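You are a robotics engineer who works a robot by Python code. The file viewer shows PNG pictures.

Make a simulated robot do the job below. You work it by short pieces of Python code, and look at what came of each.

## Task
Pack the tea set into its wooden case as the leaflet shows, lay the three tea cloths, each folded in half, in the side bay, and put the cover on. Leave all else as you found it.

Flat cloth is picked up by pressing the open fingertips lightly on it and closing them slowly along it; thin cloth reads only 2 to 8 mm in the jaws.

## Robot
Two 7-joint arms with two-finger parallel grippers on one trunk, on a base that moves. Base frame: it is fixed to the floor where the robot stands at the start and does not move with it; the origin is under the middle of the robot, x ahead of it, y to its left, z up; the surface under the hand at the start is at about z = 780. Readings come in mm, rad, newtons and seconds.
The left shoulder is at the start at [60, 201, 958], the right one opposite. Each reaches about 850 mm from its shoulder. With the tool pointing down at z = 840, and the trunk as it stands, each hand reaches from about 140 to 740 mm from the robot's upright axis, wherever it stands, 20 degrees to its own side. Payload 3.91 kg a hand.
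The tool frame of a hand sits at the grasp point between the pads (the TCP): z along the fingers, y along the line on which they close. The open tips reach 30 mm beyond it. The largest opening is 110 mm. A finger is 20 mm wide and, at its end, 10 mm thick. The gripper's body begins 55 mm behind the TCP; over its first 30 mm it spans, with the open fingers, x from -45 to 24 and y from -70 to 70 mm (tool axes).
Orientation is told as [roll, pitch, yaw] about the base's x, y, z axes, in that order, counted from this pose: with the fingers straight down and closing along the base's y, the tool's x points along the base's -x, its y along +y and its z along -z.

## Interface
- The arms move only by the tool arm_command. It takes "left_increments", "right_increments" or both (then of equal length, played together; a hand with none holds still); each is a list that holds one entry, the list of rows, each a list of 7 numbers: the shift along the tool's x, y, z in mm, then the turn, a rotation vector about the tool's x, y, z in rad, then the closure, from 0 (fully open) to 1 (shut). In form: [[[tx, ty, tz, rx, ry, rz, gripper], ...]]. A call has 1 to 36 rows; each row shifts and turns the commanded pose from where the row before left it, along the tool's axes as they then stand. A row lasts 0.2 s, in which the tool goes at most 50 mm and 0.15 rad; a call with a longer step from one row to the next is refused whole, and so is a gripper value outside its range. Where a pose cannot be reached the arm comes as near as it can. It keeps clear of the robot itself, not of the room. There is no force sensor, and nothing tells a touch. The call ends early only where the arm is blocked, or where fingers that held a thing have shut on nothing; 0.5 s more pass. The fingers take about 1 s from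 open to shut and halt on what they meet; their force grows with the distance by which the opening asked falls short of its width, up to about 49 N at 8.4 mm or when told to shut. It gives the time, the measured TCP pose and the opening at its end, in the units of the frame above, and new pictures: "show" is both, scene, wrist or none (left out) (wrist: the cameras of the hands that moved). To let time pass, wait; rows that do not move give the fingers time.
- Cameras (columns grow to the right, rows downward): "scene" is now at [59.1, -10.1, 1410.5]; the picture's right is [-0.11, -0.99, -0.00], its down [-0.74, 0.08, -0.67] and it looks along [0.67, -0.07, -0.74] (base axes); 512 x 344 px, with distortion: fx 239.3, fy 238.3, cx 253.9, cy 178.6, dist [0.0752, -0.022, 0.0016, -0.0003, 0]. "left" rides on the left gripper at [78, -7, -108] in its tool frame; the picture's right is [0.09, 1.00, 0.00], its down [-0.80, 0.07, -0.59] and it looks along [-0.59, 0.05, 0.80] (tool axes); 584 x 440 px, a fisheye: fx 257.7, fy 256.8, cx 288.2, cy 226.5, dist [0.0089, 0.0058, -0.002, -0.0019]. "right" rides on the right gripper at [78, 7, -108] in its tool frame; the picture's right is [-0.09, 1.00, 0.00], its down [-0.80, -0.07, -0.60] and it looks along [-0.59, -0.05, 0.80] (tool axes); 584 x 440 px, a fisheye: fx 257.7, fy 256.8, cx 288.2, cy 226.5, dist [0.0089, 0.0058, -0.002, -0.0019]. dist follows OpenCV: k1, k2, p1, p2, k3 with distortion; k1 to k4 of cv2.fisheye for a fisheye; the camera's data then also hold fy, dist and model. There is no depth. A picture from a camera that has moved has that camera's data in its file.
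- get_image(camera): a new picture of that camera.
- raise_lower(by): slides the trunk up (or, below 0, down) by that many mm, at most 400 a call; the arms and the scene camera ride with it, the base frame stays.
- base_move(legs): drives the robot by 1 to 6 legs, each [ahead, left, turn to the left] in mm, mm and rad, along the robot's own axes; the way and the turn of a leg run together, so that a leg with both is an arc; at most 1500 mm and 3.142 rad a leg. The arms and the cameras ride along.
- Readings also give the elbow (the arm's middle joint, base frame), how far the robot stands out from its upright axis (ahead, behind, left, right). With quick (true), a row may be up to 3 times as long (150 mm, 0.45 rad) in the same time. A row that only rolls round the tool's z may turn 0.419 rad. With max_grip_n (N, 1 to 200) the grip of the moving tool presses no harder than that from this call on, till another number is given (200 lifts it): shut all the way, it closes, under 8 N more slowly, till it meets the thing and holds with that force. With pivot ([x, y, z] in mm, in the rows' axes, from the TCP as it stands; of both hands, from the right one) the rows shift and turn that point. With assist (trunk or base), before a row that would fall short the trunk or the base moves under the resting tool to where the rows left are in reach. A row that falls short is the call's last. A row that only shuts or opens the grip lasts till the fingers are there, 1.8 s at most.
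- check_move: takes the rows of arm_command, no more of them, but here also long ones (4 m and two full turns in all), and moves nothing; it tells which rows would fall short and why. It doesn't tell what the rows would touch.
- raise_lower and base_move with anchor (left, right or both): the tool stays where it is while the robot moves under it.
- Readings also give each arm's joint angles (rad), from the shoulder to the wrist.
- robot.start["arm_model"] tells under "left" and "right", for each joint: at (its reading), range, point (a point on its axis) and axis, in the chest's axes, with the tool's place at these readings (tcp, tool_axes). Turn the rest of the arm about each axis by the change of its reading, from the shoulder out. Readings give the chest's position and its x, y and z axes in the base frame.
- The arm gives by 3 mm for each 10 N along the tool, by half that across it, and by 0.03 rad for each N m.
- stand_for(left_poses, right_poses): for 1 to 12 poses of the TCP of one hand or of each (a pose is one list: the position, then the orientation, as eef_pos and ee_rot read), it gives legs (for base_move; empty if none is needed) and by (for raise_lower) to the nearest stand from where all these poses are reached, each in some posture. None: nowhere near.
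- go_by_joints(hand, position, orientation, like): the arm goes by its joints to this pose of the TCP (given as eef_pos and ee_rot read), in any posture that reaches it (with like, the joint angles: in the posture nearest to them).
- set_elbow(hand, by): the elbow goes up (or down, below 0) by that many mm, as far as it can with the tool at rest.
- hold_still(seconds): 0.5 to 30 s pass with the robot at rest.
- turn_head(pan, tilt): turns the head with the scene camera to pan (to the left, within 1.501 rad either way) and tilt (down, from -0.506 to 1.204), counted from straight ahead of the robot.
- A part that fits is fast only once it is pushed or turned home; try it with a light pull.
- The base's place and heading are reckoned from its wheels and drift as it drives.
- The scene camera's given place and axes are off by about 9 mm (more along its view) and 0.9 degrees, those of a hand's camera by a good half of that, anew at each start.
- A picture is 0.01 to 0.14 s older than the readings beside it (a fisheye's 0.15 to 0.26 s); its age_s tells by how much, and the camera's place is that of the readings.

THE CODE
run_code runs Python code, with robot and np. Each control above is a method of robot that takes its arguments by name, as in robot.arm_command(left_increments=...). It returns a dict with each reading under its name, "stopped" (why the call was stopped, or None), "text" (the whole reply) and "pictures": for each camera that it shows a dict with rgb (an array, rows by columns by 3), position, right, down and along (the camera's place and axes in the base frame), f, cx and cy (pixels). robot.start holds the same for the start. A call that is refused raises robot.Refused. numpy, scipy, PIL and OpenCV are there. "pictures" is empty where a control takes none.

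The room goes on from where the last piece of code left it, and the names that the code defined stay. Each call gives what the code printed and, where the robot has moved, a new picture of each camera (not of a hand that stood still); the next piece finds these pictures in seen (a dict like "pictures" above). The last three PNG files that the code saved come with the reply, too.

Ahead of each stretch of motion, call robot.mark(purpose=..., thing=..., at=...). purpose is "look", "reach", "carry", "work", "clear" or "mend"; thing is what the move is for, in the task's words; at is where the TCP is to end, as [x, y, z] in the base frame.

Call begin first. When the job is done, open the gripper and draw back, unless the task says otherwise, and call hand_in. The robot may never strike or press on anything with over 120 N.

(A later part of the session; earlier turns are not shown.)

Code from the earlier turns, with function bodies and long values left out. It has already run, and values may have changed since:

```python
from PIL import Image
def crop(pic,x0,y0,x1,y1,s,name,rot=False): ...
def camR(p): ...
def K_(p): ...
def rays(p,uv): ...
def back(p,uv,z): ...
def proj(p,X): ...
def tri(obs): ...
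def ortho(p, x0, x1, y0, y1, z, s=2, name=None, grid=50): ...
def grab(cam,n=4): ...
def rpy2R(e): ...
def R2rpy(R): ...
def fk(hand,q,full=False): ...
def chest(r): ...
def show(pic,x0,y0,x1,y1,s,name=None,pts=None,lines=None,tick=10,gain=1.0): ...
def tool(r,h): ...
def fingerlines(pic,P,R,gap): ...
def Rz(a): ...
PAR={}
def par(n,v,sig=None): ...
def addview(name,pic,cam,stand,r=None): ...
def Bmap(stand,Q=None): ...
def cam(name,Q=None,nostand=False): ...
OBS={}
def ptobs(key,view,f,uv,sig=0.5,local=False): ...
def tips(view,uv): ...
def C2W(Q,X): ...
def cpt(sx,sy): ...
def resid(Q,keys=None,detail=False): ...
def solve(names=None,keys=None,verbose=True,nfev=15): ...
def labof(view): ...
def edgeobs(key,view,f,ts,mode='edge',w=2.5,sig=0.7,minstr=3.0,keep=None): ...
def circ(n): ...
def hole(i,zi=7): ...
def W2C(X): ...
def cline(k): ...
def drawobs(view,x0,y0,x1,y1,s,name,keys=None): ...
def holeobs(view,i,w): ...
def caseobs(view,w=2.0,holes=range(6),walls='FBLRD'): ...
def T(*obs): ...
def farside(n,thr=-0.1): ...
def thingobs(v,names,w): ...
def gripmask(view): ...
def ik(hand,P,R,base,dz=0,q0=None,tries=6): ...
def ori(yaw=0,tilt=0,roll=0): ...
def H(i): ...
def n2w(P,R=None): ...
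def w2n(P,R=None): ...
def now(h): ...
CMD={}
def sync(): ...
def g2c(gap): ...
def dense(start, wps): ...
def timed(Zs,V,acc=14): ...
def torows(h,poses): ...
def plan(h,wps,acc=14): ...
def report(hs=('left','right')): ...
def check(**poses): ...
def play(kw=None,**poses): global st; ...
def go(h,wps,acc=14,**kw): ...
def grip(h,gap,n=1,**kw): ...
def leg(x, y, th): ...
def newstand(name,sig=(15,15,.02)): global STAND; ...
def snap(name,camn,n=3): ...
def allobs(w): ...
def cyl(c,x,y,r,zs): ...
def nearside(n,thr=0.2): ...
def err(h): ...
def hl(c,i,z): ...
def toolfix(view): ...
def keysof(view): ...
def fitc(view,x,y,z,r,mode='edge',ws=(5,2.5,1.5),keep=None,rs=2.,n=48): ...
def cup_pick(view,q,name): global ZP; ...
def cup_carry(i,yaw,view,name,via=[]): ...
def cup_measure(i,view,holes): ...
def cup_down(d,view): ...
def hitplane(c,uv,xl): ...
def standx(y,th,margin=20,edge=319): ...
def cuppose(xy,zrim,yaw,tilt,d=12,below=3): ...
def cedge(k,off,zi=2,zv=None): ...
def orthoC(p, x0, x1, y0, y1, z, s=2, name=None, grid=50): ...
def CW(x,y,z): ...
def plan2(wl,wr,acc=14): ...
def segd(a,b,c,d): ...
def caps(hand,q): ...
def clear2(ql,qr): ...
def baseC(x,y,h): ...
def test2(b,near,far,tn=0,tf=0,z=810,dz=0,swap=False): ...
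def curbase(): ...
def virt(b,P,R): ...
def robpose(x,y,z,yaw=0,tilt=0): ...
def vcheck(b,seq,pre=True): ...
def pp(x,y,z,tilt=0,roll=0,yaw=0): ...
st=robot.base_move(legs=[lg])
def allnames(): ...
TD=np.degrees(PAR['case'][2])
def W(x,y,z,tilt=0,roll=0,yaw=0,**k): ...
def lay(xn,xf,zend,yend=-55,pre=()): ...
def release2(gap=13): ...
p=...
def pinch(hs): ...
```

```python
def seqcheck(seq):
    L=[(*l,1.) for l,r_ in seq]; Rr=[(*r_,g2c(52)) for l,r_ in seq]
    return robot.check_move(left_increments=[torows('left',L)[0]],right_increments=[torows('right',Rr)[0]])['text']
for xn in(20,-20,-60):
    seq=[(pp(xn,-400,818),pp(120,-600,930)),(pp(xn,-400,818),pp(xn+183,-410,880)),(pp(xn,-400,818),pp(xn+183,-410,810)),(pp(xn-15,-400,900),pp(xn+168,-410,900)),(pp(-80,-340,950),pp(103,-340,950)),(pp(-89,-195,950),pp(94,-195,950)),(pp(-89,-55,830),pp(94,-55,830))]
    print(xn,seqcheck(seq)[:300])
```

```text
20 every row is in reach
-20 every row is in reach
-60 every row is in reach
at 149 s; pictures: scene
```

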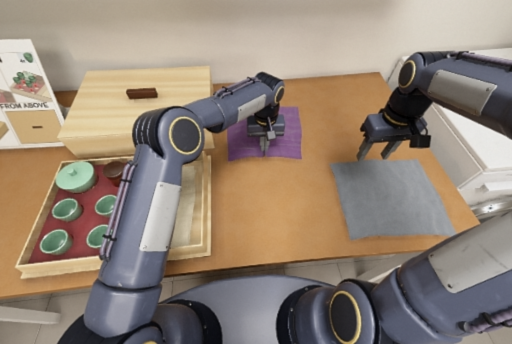

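```python
robot.mark(purpose="work",thing="purple tea cloth",at=[float(x) for x in CW(5,-396,816)])
p=plan2([W(170,-396.5,816,yaw=-4,v=12,r=5),W(70,-396,816,yaw=-2,v=30,r=60),W(5,-396,816,v=30)],[W(20,-645,938,v=12,r=5),W(190,-600,915,v=30,r=60),W(190,-410,880,v=30)])
check(**p); play(**p)
snap('S15','scene',2); snap('L27','left',2); snap('R16','right',2)
a=orthoC(cam('L27'),-80,120,-600,-200,782,2.5); b=orthoC(cam('R16'),40,300,-600,-200,782,2.5)
Image.fromarray(np.vstack([b,a])).save('a.png')
```

```text
check: 15 rows; every row is in reach
left [ 483.2 -673.7  815.9] rpy [ 0.2 -0.1 -3.6] gap 1.7 err [ 0.6 -0.7 -0.1] [ 0.003 -0.002 -0.004] q [-0.57  0.93  0.22  1.57 -0.55  0.97  1.11] elb [380.0, -430.0, 1199.0]
right [ 666.8 -697.5  880.9] rpy [ 0.1  0.  -3.6] gap 52.0 err [0.4 0.4 0.9] [ 0.002 -0.    -0.003] q [-0.24  0.88  0.02  1.11 -0.37  1.26  0.38] elb [383.0, -783.0, 1182.0]
t 152.9 stopped None chest [86.0, -546.4, 958.9]
at 153 s; pictures: scene, right, left, a.png
```

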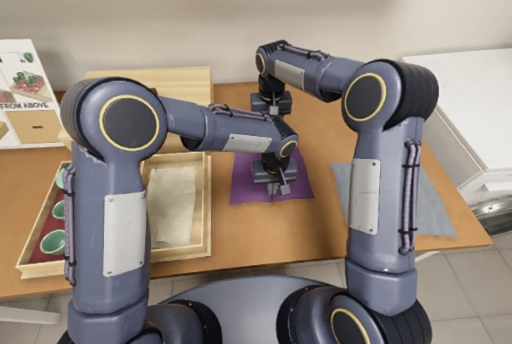

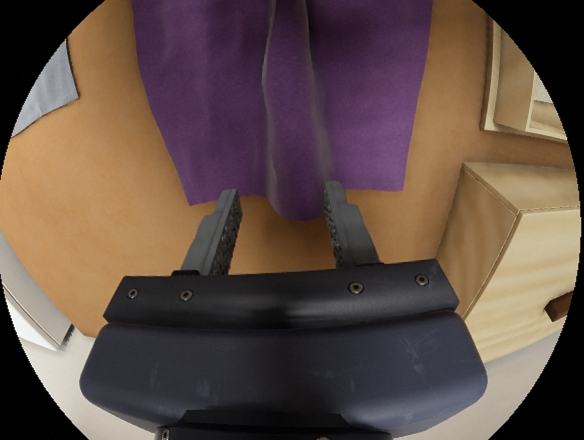

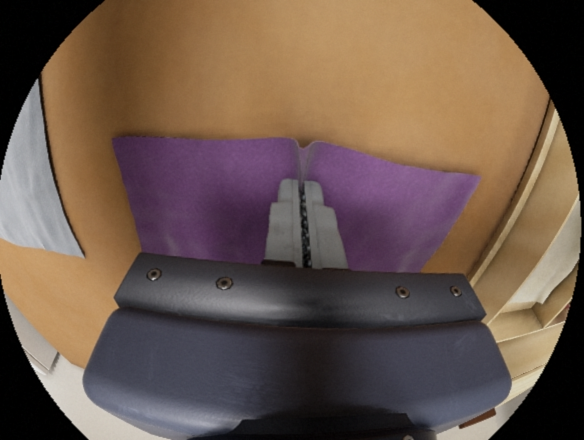

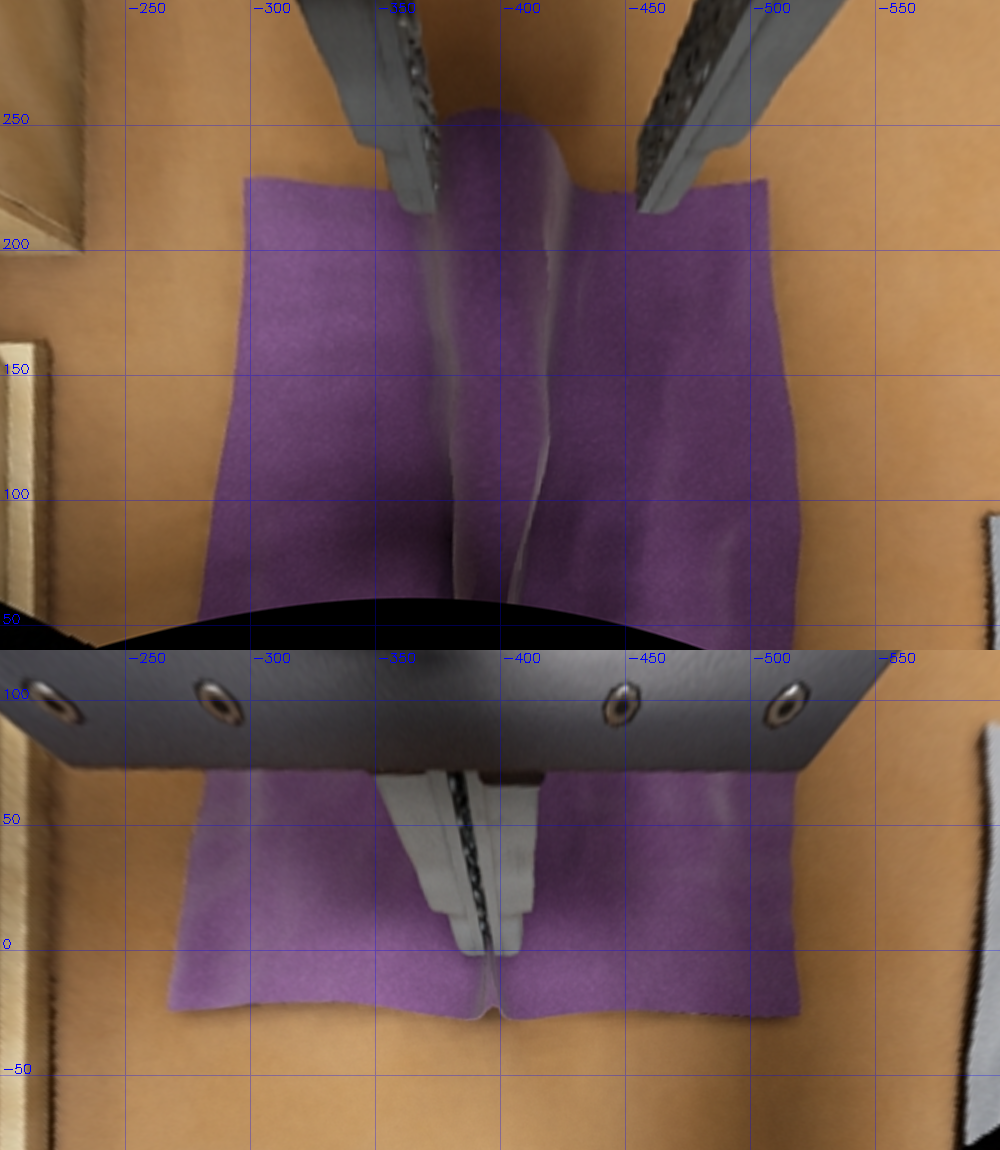

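```python
print(W2C(cam('R16')['position']))
robot.mark(purpose="reach",thing="purple tea cloth",at=[float(x) for x in CW(188,-401,838)])
go('right',[W(188,-401.5,866,gap=62,v=14,r=8),W(188,-401.5,838,v=12)])
snap('R17','right',2)
P,R=n2w(*CMD['right'])
play(dict(max_grip_n=200),right=[(P+[0,0,.06*(i%2)],R,g2c(g)) for i,g in enumerate((54,46,38,30,23,16,9,0,0))])
snap('R18','right',2)
Image.fromarray(np.hstack([show(cam(v),190,60,380,290,4) for v in('R17','R18')])).save('a.png')
```

```text
[ 110.93163801 -398.24709984  989.62739021]
right [ 665.  -689.4  838.5] rpy [ 0.1  0.1 -3.6] gap 61.9 err [ 0.1 -0.1  0.5] [ 0.002  0.002 -0.003] q [-0.23  0.93  0.01  1.16 -0.38  1.16  0.4 ] elb [394.0, -779.0, 1169.0]
t 154.2 stopped None chest [86.1, -546.4, 958.9]
right [ 664.9 -688.9  838.4] rpy [-0.1  0.1 -3.6] gap 2.0 err [0.  0.4 0.4] [-0.002  0.002 -0.003] q [-0.23  0.94  0.01  1.16 -0.38  1.16  0.4 ] elb [394.0, -777.0, 1169.0]
t 158.1 stopped None chest [86.0, -546.4, 958.9]
at 158 s; pictures: scene, right, a.png
```

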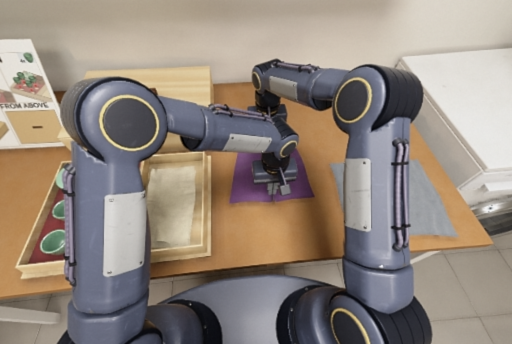

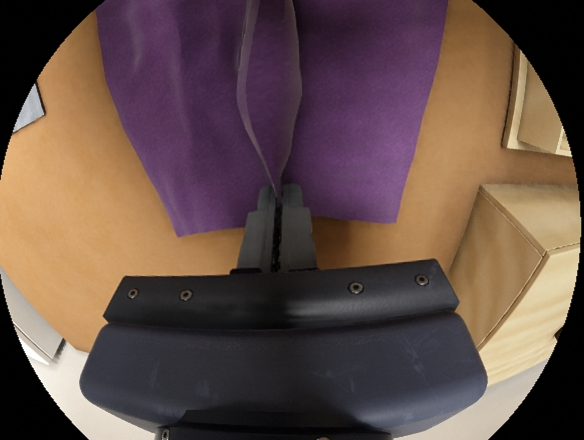

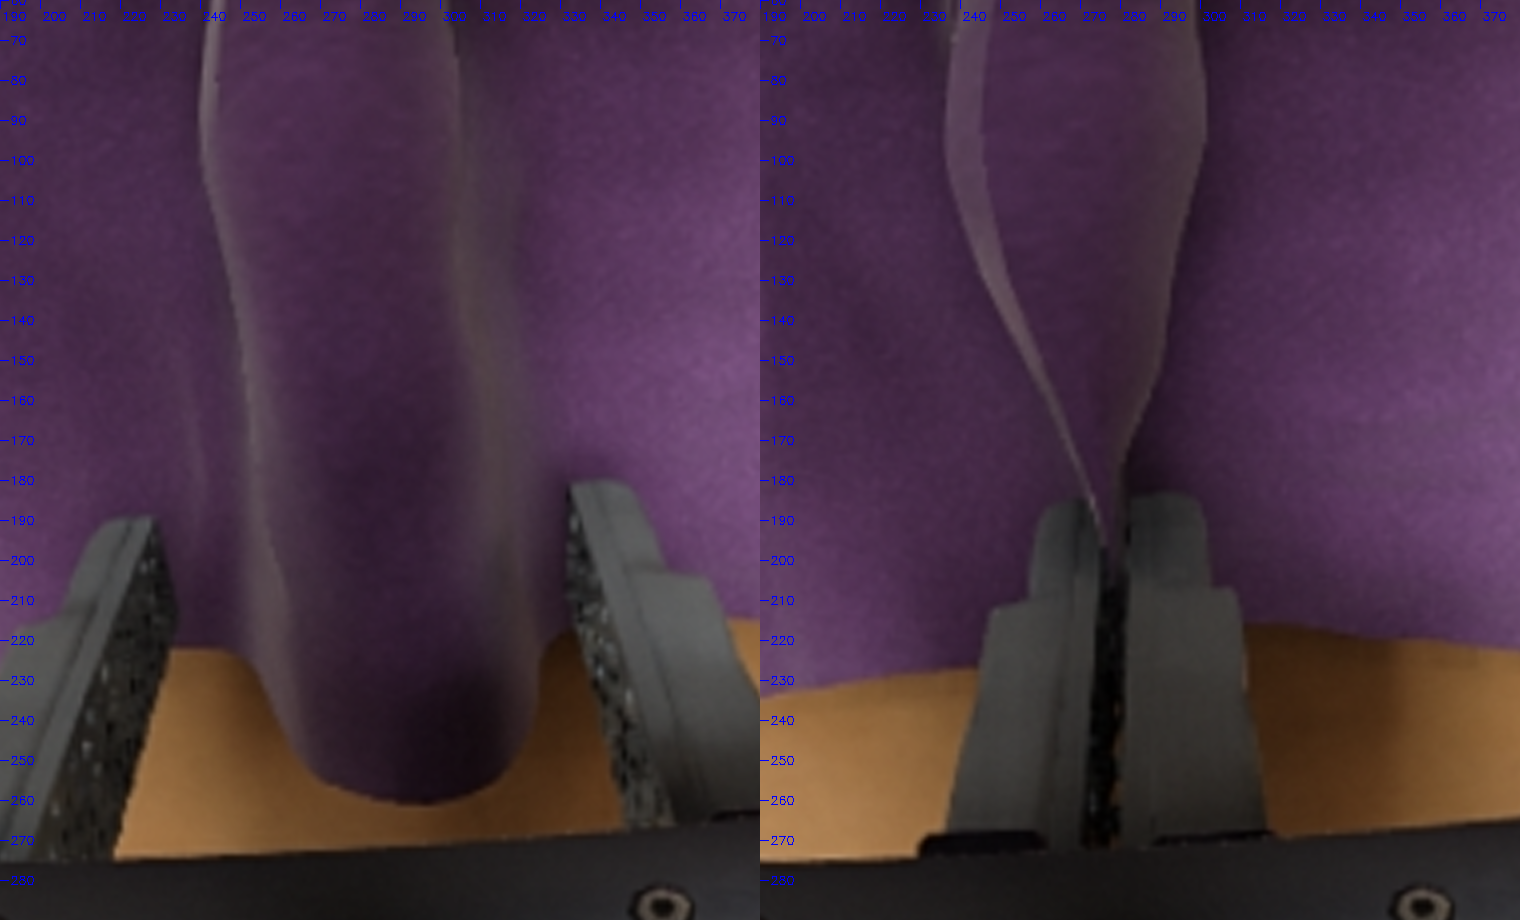

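```python
robot.mark(purpose="carry",thing="purple tea cloth",at=[float(x) for x in CW(95,-60,834)])
def laypath(x,zend,yend): return [W(x,-195,950,v=35,r=50),W(x,-118,891,v=20,r=30),W(x,yend,zend,v=14)]
p=plan2([W(3,-397,955,v=24,r=45),W(-87,-290,955,v=35,r=50)]+laypath(-87,835,-61),[W(187,-399,955,v=24,r=45),W(97,-290,955,v=35,r=50)]+laypath(97,835,-61))
check(**p); play(**p)
snap('S16','scene',2); snap('L28','left',2); snap('R19','right',2)
a=orthoC(cam('L28'),-170,60,-240,20,797,2.5); b=orthoC(cam('R19'),-30,170,-240,20,797,2.5)
Image.fromarray(np.vstack([b,a])).save('a.png')
```

```text
check: 24 rows; every row is in reach
left [ 411.2 -333.4  834.9] rpy [ 0.1 -0.1 -3.6] gap 1.7 err [ 0.6 -0.3 -0.1] [ 0.002 -0.002 -0.004] q [ 0.02  0.17 -0.01  2.3  -0.54  0.74  0.39] elb [219.0, -237.0, 1272.0]
right [ 594.7 -343.8  835.3] rpy [ 0.1 -0.2 -3.5] gap 2.0 err [0.5 0.2 0.3] [ 0.002 -0.003 -0.001] q [-0.77  1.42  0.08  0.57 -0.33  1.42  0.88] elb [382.0, -565.0, 1088.0]
t 163.9 stopped None chest [85.4, -544.6, 958.7]
at 164 s; pictures: scene, right, left, a.png
```

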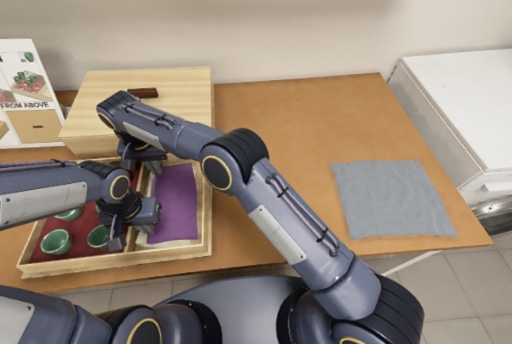

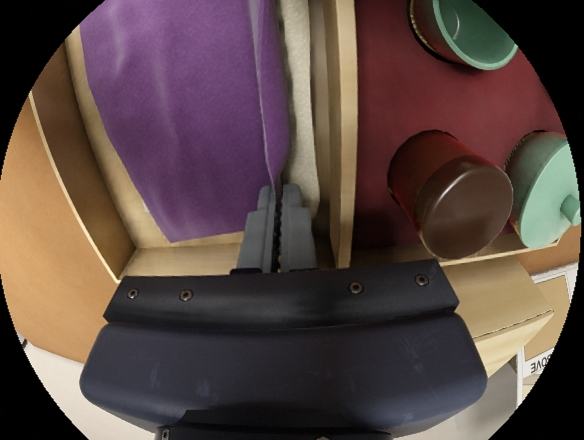

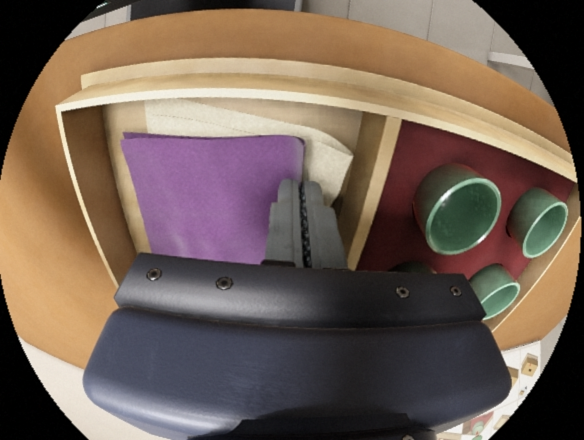

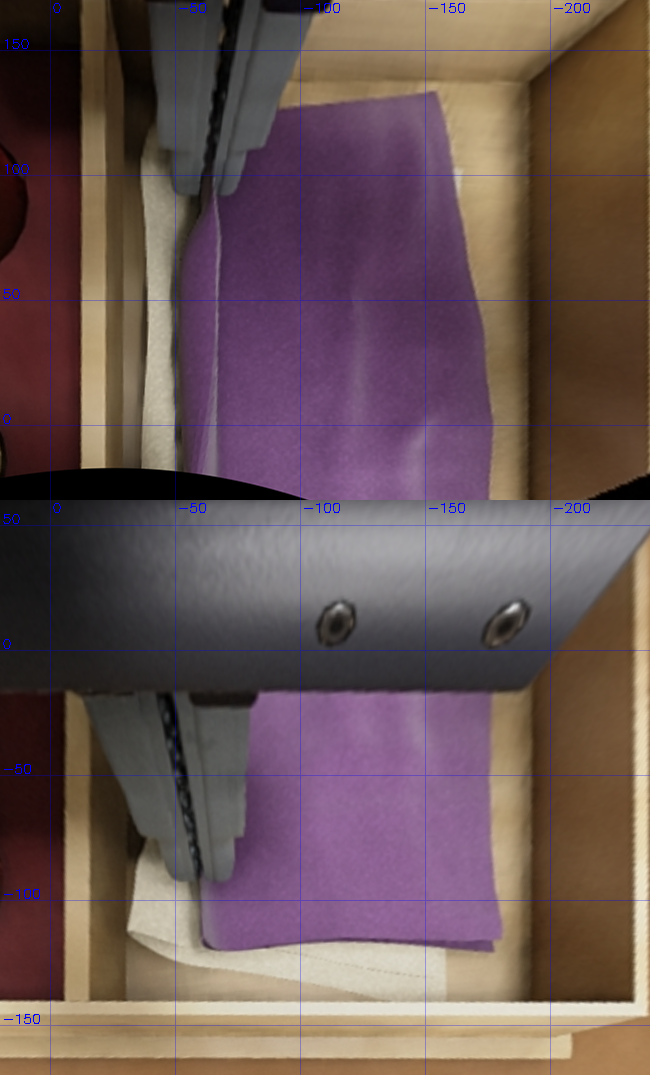

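```python
robot.mark(purpose="clear",thing="purple tea cloth",at=[float(x) for x in CW(70,-460,930)])
release2(16)
p=plan2([W(-87,-61,910,v=30,r=35,gap=17),W(-120,-455,925,gap=52)],[W(95,-63,910,v=30,r=35,gap=17),W(62,-468,925,gap=52)])
check(**p); play(**p)
snap('S17','scene',3); snap('L29','left',2); snap('R20','right',2)
show(cam('S17'),110,140,240,280,7,'b.png')
a=orthoC(cam('L29'),-170,100,-260,60,797,2.5); b=orthoC(cam('R20'),-100,170,-260,60,797,2.5)
Image.fromarray(np.hstack([b,a])).save('a.png')
```

```text
left [ 410.8 -333.7  839.5] rpy [ 0.  -0.1 -3.6] gap 15.6 err [ 0.2 -0.6  0.5] [-0.    -0.002 -0.004] q [ 0.01  0.15 -0.    2.3  -0.52  0.75  0.39] elb [215.0, -237.0, 1273.0]
right [ 594.3 -343.7  839.4] rpy [ 0.  -0.2 -3.5] gap 16.0 err [0.1 0.3 0.4] [-0.    -0.003 -0.001] q [-0.78  1.41  0.08  0.56 -0.33  1.43  0.88] elb [381.0, -565.0, 1089.0]
t 165.3 stopped None chest [85.3, -544.6, 958.7]
check: 14 rows; every row is in reach
left [ 355.  -724.5  925.9] rpy [ 0.1 -0.1 -3.4] gap 52.7 err [ 0.8 -0.1  0.9] [ 0.002 -0.002  0.001] q [-0.8   0.76  0.38  1.6  -0.44  1.2   1.38] elb [313.0, -431.0, 1246.0]
right [ 535.4 -748.3  926.2] rpy [-0.1 -0.2 -3.4] gap 53.0 err [ 0.3 -0.1  1.2] [-0.002 -0.004  0.001] q [-0.23  0.44  0.    1.66 -0.38  1.16  0.39] elb [264.0, -834.0, 1257.0]
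t 169.4 stopped None chest [85.2, -546.6, 958.2]
at 169 s; pictures: scene, right, left, b.png, a.png
```

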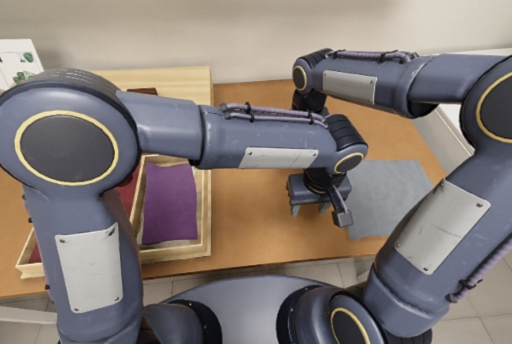

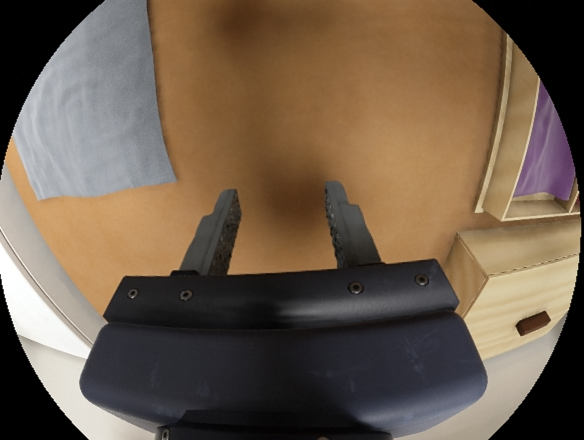

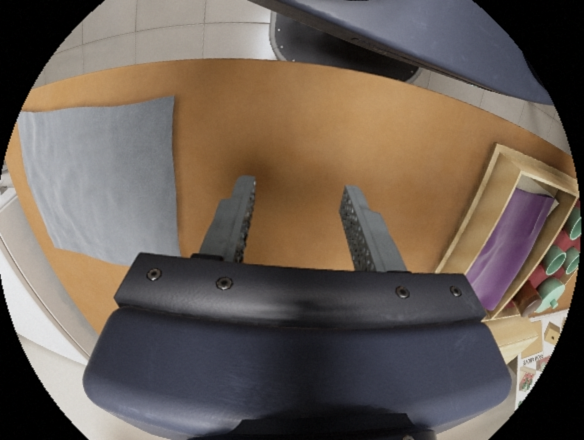

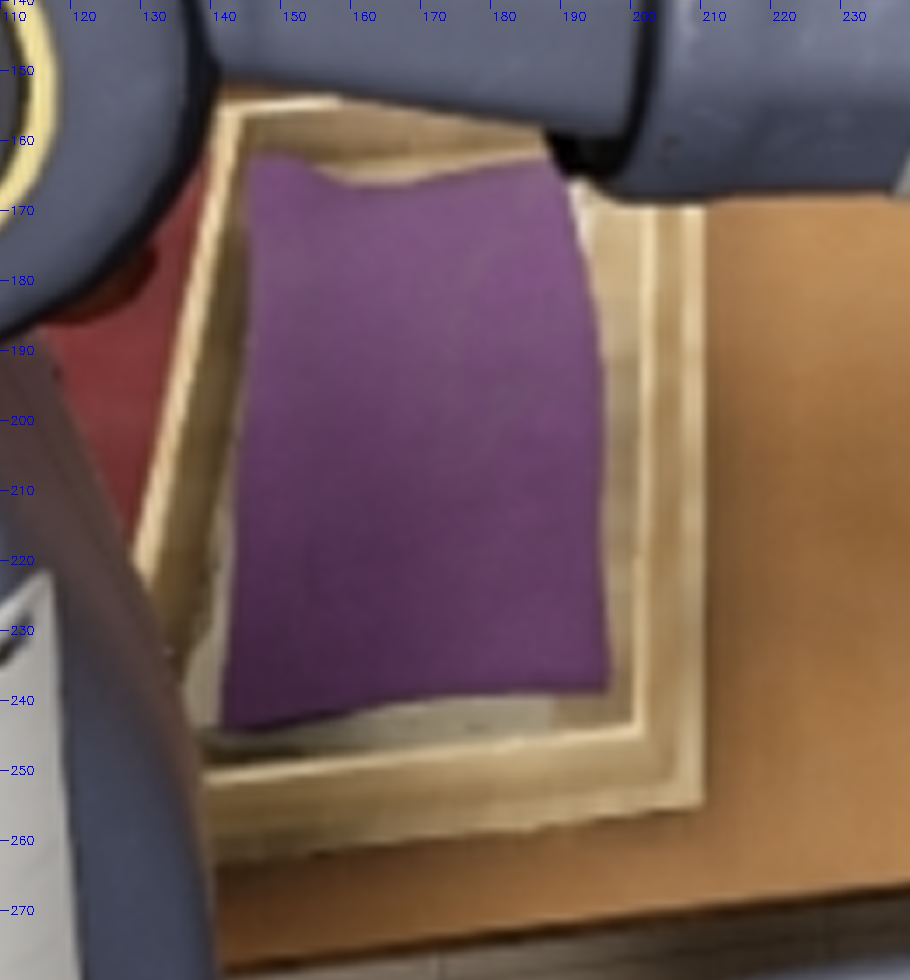

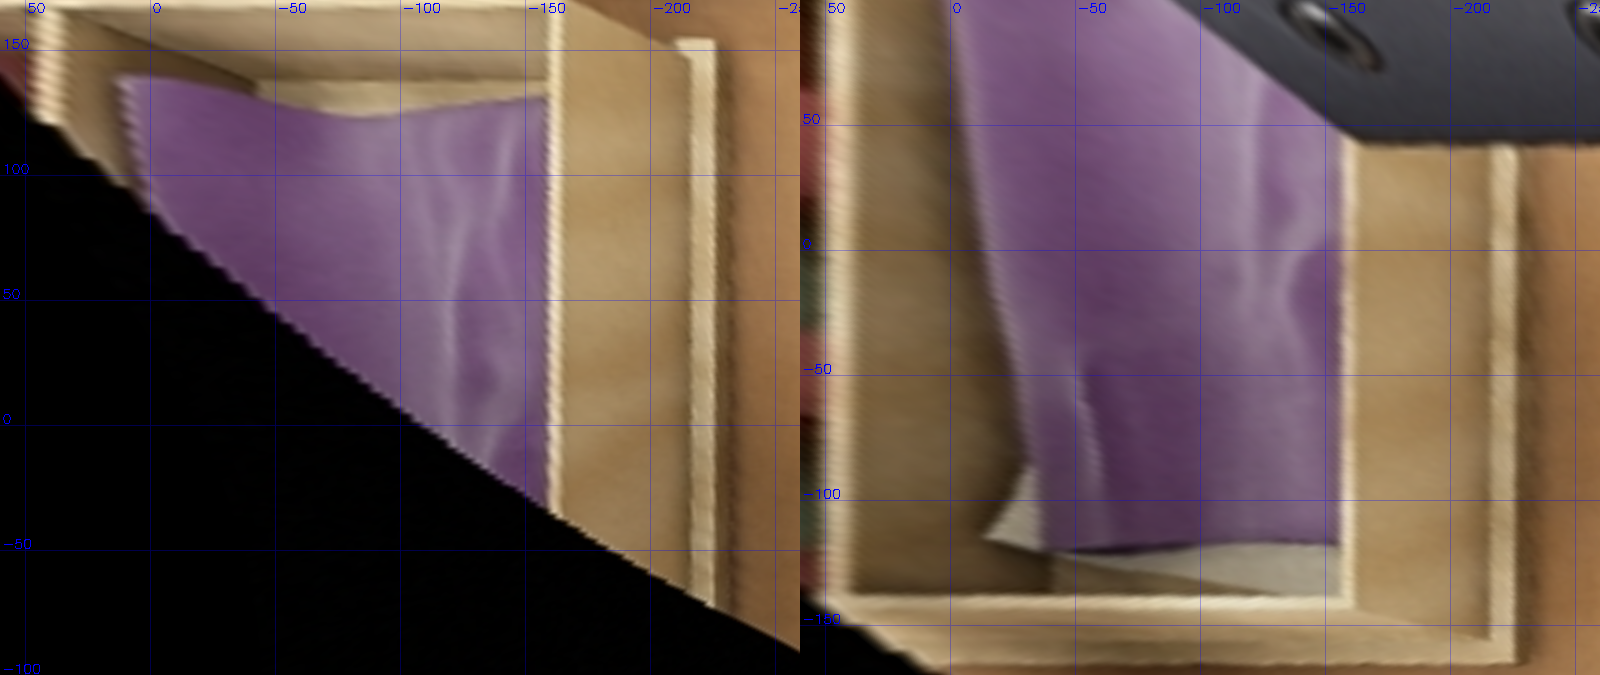

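```python
print(W2C([*curbase()[:2],0]),np.degrees(curbase()[2])-TD)
robot.mark(purpose="reach",thing="grey tea cloth",at=[float(x) for x in CW(61,-736,810)])
bx,by,bh=st['robot x, y, heading']
st=robot.base_move(legs=[[0.,-268.,0.]]); print(st['stopped'],st['robot x, y, heading'])
newstand('B4',(6,6,.01)); snap('S18','scene'); snap('L30','left'); snap('R21','right')
for w in(5,3,2):
    caseobs('S18',w,holes=[],walls='FR'); caseobs('L30',w,holes=[],walls='FR')
    solve(['B4'],[k for k in OBS if OBS[k]['view'] in('S18','L30')],verbose=(w==2))
a=orthoC(cam('L30'),-220,100,-940,-520,781,2); b=orthoC(cam('R21'),-60,160,-940,-520,781,2)
Image.fromarray(np.vstack([b,a])).save('a.png')
for h in('left','right'): print(h,W2C(now(h)[0]))
```

```text
[-400.52717088 -298.57147613    0.        ] -0.5026955701550992
None [65.6, -805.9, -0.064]
cost 4.9 n 21
B4 [-1.5851 -8.3812 -0.0066] +- [3.158 3.426 0.007]
left [-122.58576149 -720.55996263  925.4       ]
right [  59.02553329 -734.87455684  926.1       ]
at 172 s; pictures: scene, right, left, a.png
```

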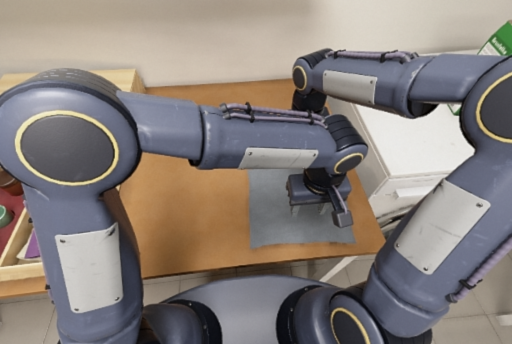

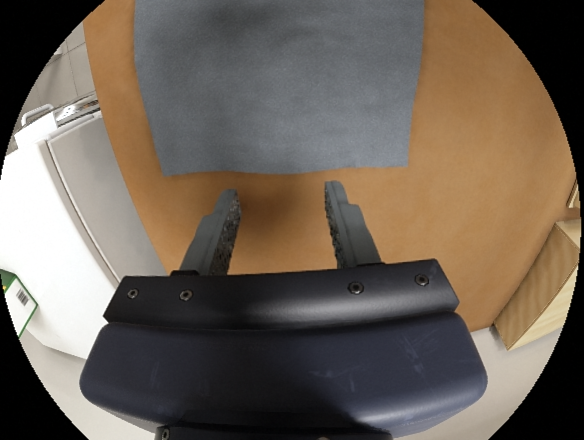

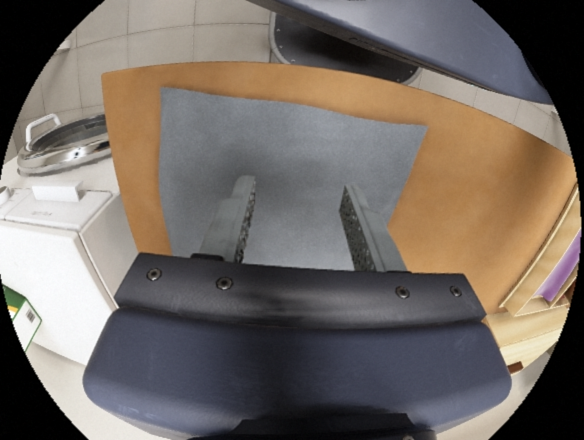

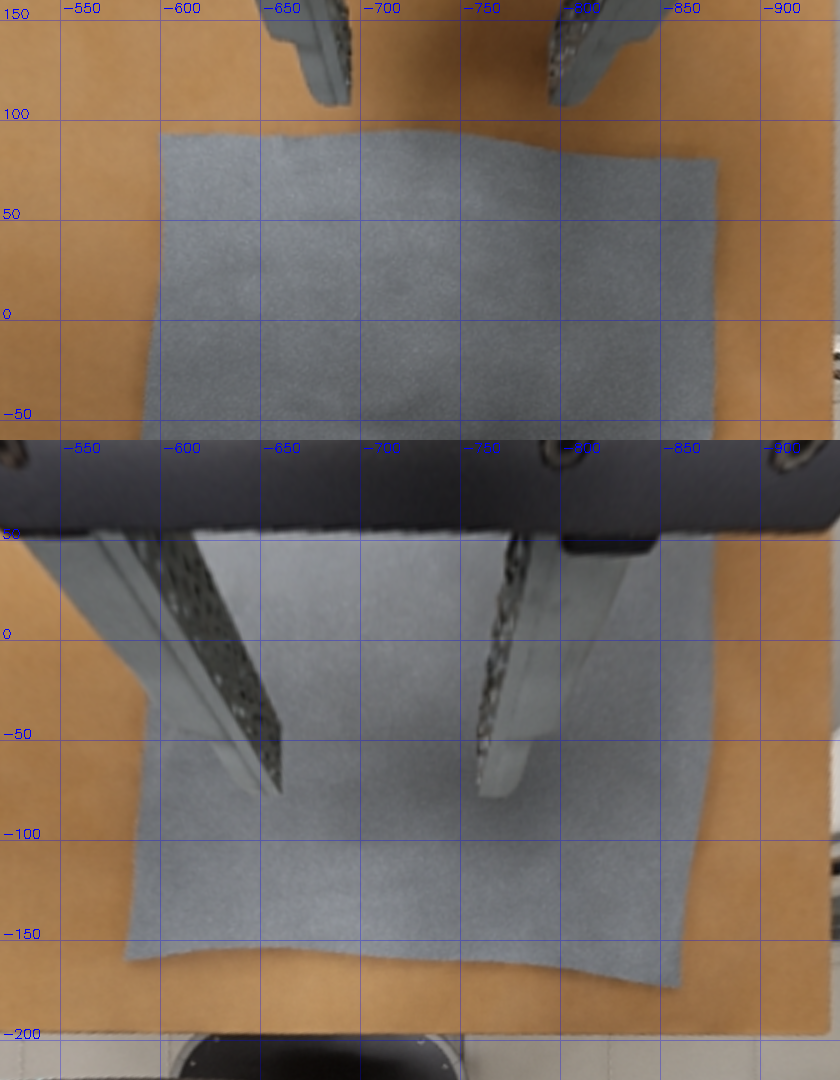

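```python
p=plan2([W(-124,-725.5,820,yaw=-4,v=30,r=5,gap=50),W(-124,-725.5,807.3,yaw=-4,v=6)],[W(59,-738.5,820,yaw=-4,v=30,r=5,gap=50),W(59,-738.5,807.7,yaw=-4,v=6)])
check(**p); play(**p)
robot.mark(purpose="work",thing="grey tea cloth",at=[float(x) for x in CW(59,-738,811)])
pinch(('left','right'))
```

```text
check: 8 rows; every row is in reach
left [ 334.5 -994.4  810.6] rpy [-0.  -0.1 -7.3] gap 49.6 err [ 0.4 -0.1  3.3] [-0.    -0.002  0.003] q [-0.8   0.95  0.3   1.71 -0.55  0.89  1.4 ] elb [322.0, -740.0, 1211.0]
right [  515.7 -1017.6   811. ] rpy [ 0.  -0.3 -7.2] gap 50.0 err [-0.4  0.4  3.3] [-0.001 -0.005  0.004] q [-0.17  0.62 -0.06  1.79 -0.44  0.82  0.48] elb [302.0, -1086.0, 1229.0]
t 173.4 stopped None chest [67.8, -806.8, 958.7]
left [ 334.7 -994.5  810.5] rpy [-0.2 -0.1 -7.2] gap 1.7 err [ 0.6 -0.2  3.1] [-0.004 -0.001  0.004] q [-0.81  0.95  0.29  1.71 -0.55  0.89  1.4 ] elb [322.0, -740.0, 1211.0]
right [  516.6 -1017.2   811. ] rpy [ 0.2 -0.3 -7.3] gap 1.7 err [0.5 0.9 3.2] [ 0.003 -0.005  0.003] q [-0.17  0.62 -0.06  1.78 -0.43  0.82  0.48] elb [302.0, -1087.0, 1228.0]
t 179.0 stopped None chest [67.8, -806.6, 958.3]
at 179 s; pictures: scene, right, left
```

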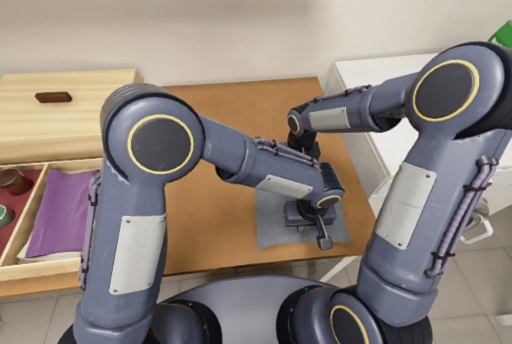

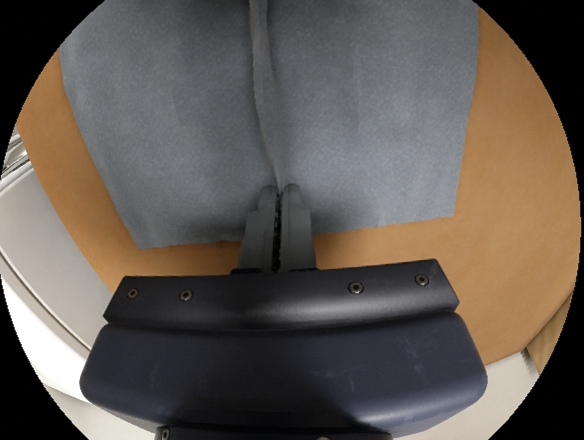

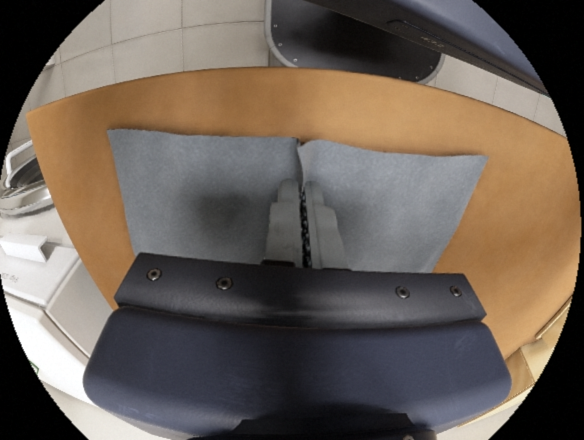

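```python
par('cover',[865,-313,-0.06]); par('vdim',[161,216,876]); par('hand',[40,10,902]); par('hoff',[0,0],1.0); par('zt',779,1.0)
def V2W(Q,X): c=Q['cover']; return np.array(X,float)@Rz(c[2]).T+[c[0],c[1],0]
def vpt(sx,sy,top): return lambda Q:V2W(Q,[[sx*Q['vdim'][0],sy*Q['vdim'][1],Q['vdim'][2] if top else Q['zt'][0]]])
for v,sx,sy,top,uv in[('S0',1,1,1,(251.7,94.2)),('S0',1,-1,1,(350,90.5)),('S0',-1,-1,1,(378.7,137.3)),('S0',-1,1,1,(255,141.5)),('L1',-1,1,1,(141.2,217.1)),('L1',-1,1,0,(162.6,189.7)),('L1',1,-1,1,(54.4,297.6)),('R1',-1,1,1,(514.3,261.8)),('R1',-1,-1,0,(319.5,252.5)),('R3',1,-1,1,(438,227))]:
    ptobs(f'{v}v{sx}{sy}{top}',v,vpt(sx,sy,top),uv,1.0)
vk=lambda:[k for k in OBS if 'v' in k[2:] and k[len(OBS[k]['view'])]=='v']
solve(['cover','vdim'],vk())
def boxlines(c,f,a,b,z0,z1):
    Ls=[]
    for z in(z0,z1):
        for p,q in(((a,b),(a,-b)),((a,-b),(-a,-b)),((-a,-b),(-a,b)),((-a,b),(a,b))): Ls.append(proj(c,f(PAR,np.linspace([*p,z],[*q,z],25))))
    for p in((a,b),(a,-b),(-a,-b),(-a,b)): Ls.append(proj(c,f(PAR,np.linspace([*p,z0],[*p,z1],8))))
    return Ls
def coverlines(v): 
    c=cam(v); a,b,z=PAR['vdim']; hl_,hw,hz=PAR['hand']
    return boxlines(c,V2W,a,b,PAR['zt'][0],z)+boxlines(c,lambda Q,X:V2W(Q,X+[*Q['hoff'],0]),hw,hl_,z,hz)
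show(cam('L26'),420,180,584,400,5,'a.png',lines=coverlines('L26'))
show(cam('R16'),420,130,584,380,4.5,'b.png',lines=coverlines('R16'))
show(cam('L1'),0,175,180,320,8,'c.png',lines=coverlines('L1'));
```

```text
cost 1.9 n 26
cover [ 862.9684 -311.9423   -0.0613] +- [1.15  0.918 0.005]
vdim [162.8 216.9 871.9] +- [1.2 0.9 0.9]
at 179 s; pictures: a.png, b.png, c.png
```

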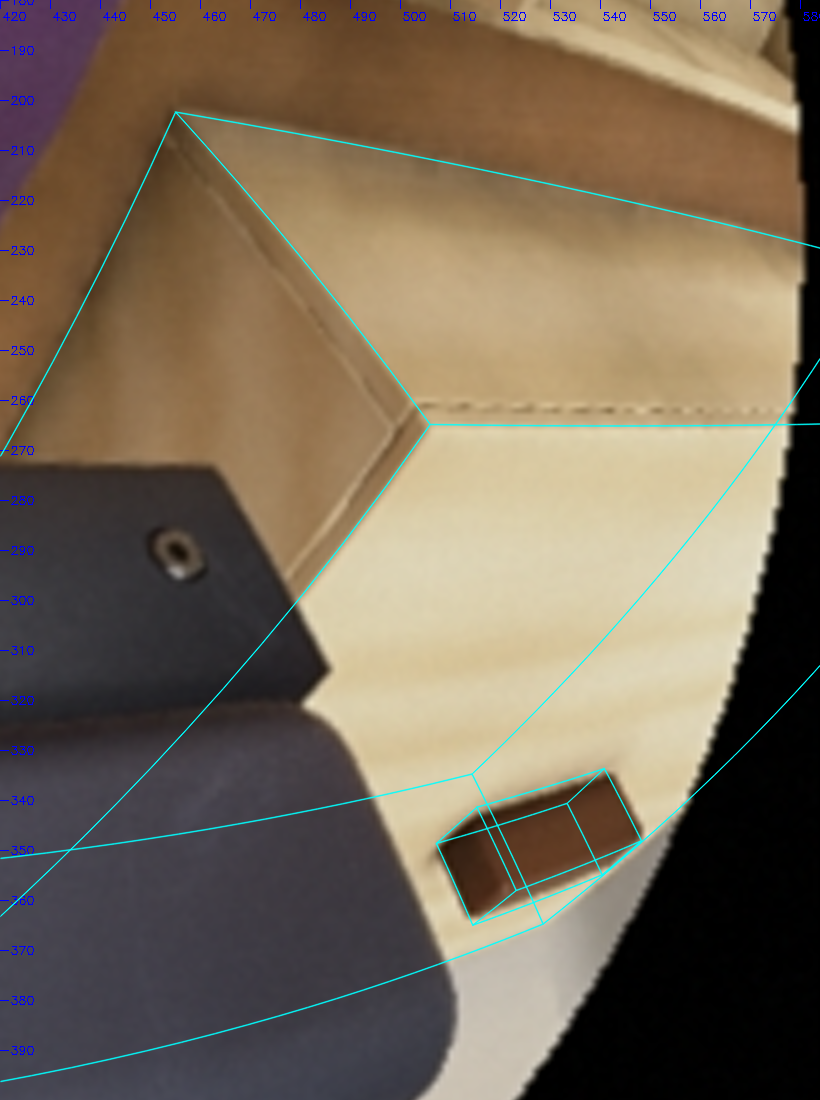

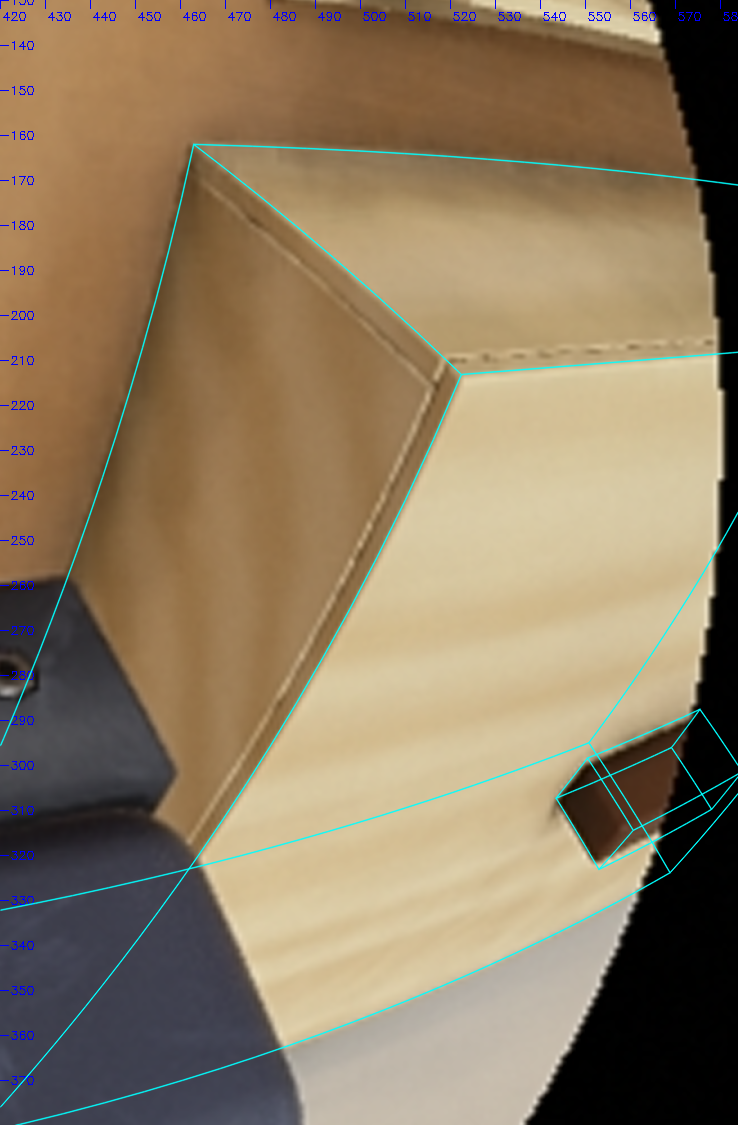

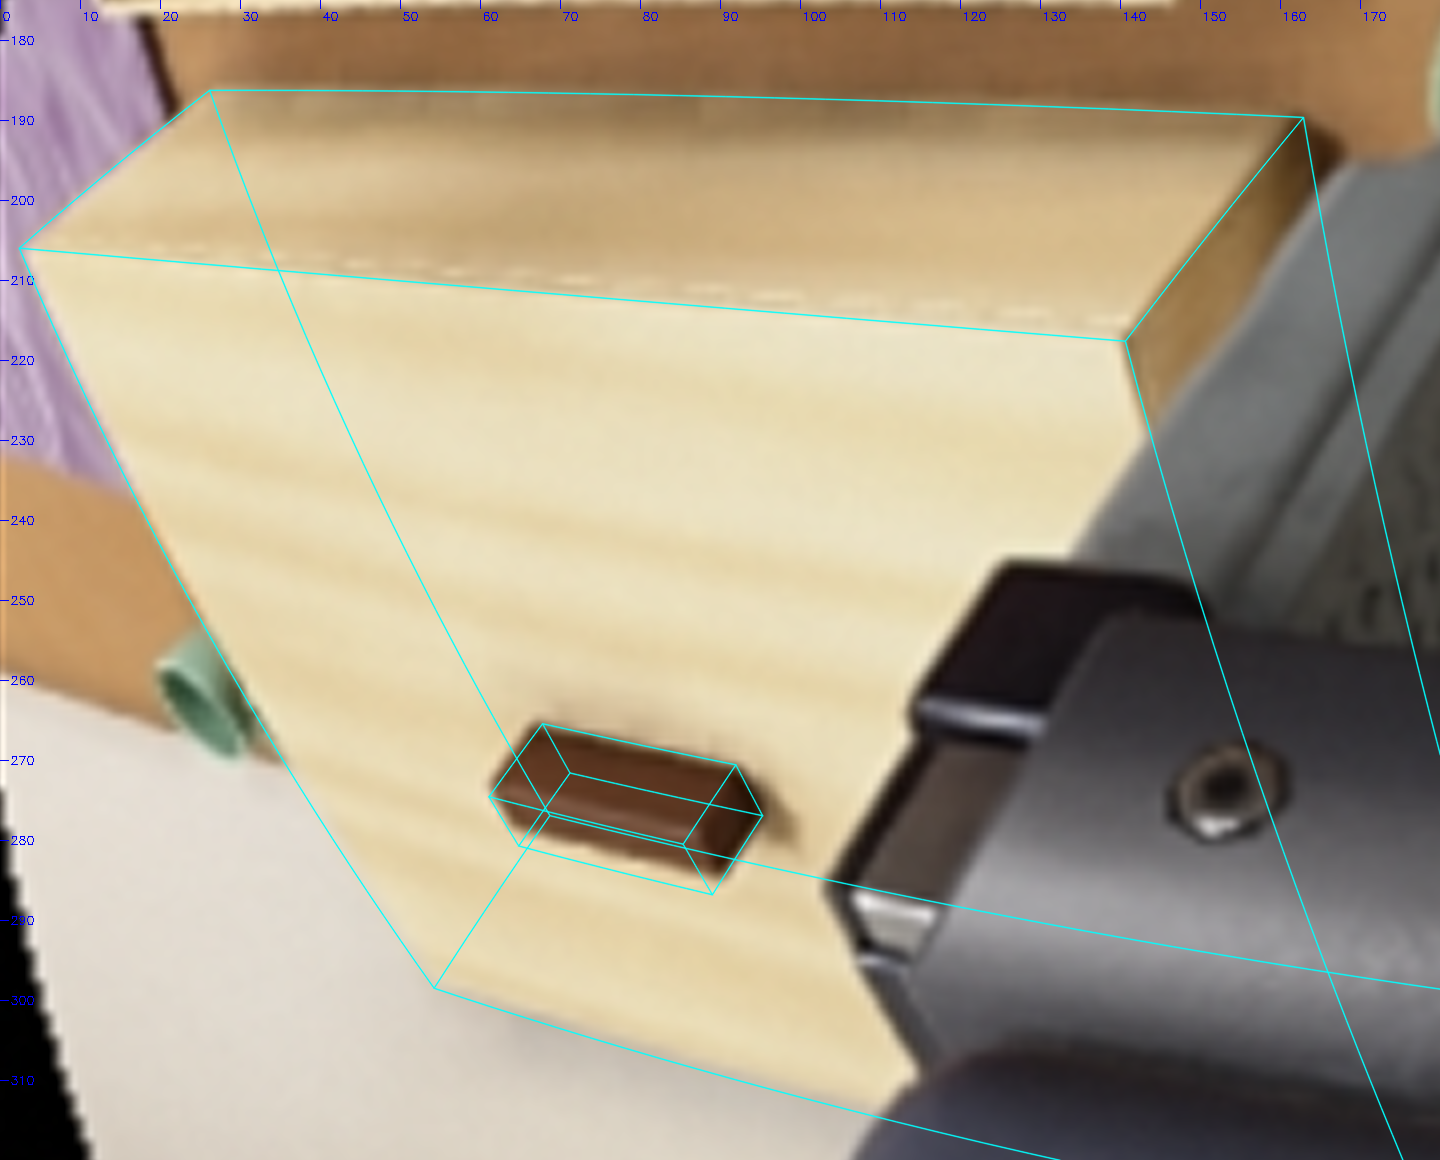

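```python
robot.mark(purpose="carry",thing="grey tea cloth",at=[float(x) for x in CW(96,-66,840)])
p=plan2([W(-124,-725.5,955,yaw=-4,v=24,r=55),W(-97,-610,955,v=35)],[W(59,-738.5,955,yaw=-4,v=24,r=55),W(86.5,-610,955,v=35)])
check(**p); ok=play(**p)
if ok and min(st['left_finger_gap'],st['right_finger_gap'])>1:
    b=baseC(-393,-275,0); lg=leg(*b); print(lg)
    st=robot.base_move(legs=[lg]); print(st['stopped'],st['robot x, y, heading'])
    newstand('B5',(6,6,.01)); snap('S19','scene'); snap('L31','left'); snap('R22','right')
    for w in(7,4,2):
        caseobs('S19',w,holes=[],walls='FR'); caseobs('L31',w,holes=[],walls='FRD'); caseobs('R22',w,holes=[],walls='BRD')
        thingobs('L31',['cup3','cup4','cup5','cup2'],min(w,4))
        solve(['B5'],[k for k in OBS if OBS[k]['view'] in('S19','L31','R22')],verbose=(w==2))
    for h in('left','right'): print(h,W2C(now(h)[0]))
    drawobs('L31',200,40,584,320,4,'a.png'); drawobs('R22',200,0,584,300,4,'b.png')
```

```text
check: 12 rows; every row is in reach
left [ 367.8 -881.   954.6] rpy [ 0.1 -0.2 -3.6] gap 1.7 err [-0.2 -0.5 -0.4] [ 0.002 -0.003 -0.003] q [-0.61  0.47  0.36  1.81 -0.39  1.21  1.17] elb [267.0, -596.0, 1271.0]
right [ 551.4 -891.7  954.5] rpy [ 0.2 -0.1 -3.6] gap 1.7 err [ 0.3 -0.2 -0.5] [ 0.004 -0.002 -0.003] q [-0.44  0.64  0.05  1.39 -0.35  1.3   0.6 ] elb [293.0, -1036.0, 1243.0]
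t 182.6 stopped None chest [68.5, -806.3, 957.6]
[9.778991498878725, 287.00160233092026, 0.011085199982089892]
None [92.3, -520.5, -0.053]
cost 9.9 n 188
B5 [ 1.5319 -6.5224 -0.0075] +- [0.503 0.746 0.002]
left [ -84.61769324 -318.51495108  954.9       ]
right [  99.00846736 -316.16481441  954.7       ]
at 187 s; pictures: scene, right, left, a.png, b.png
```

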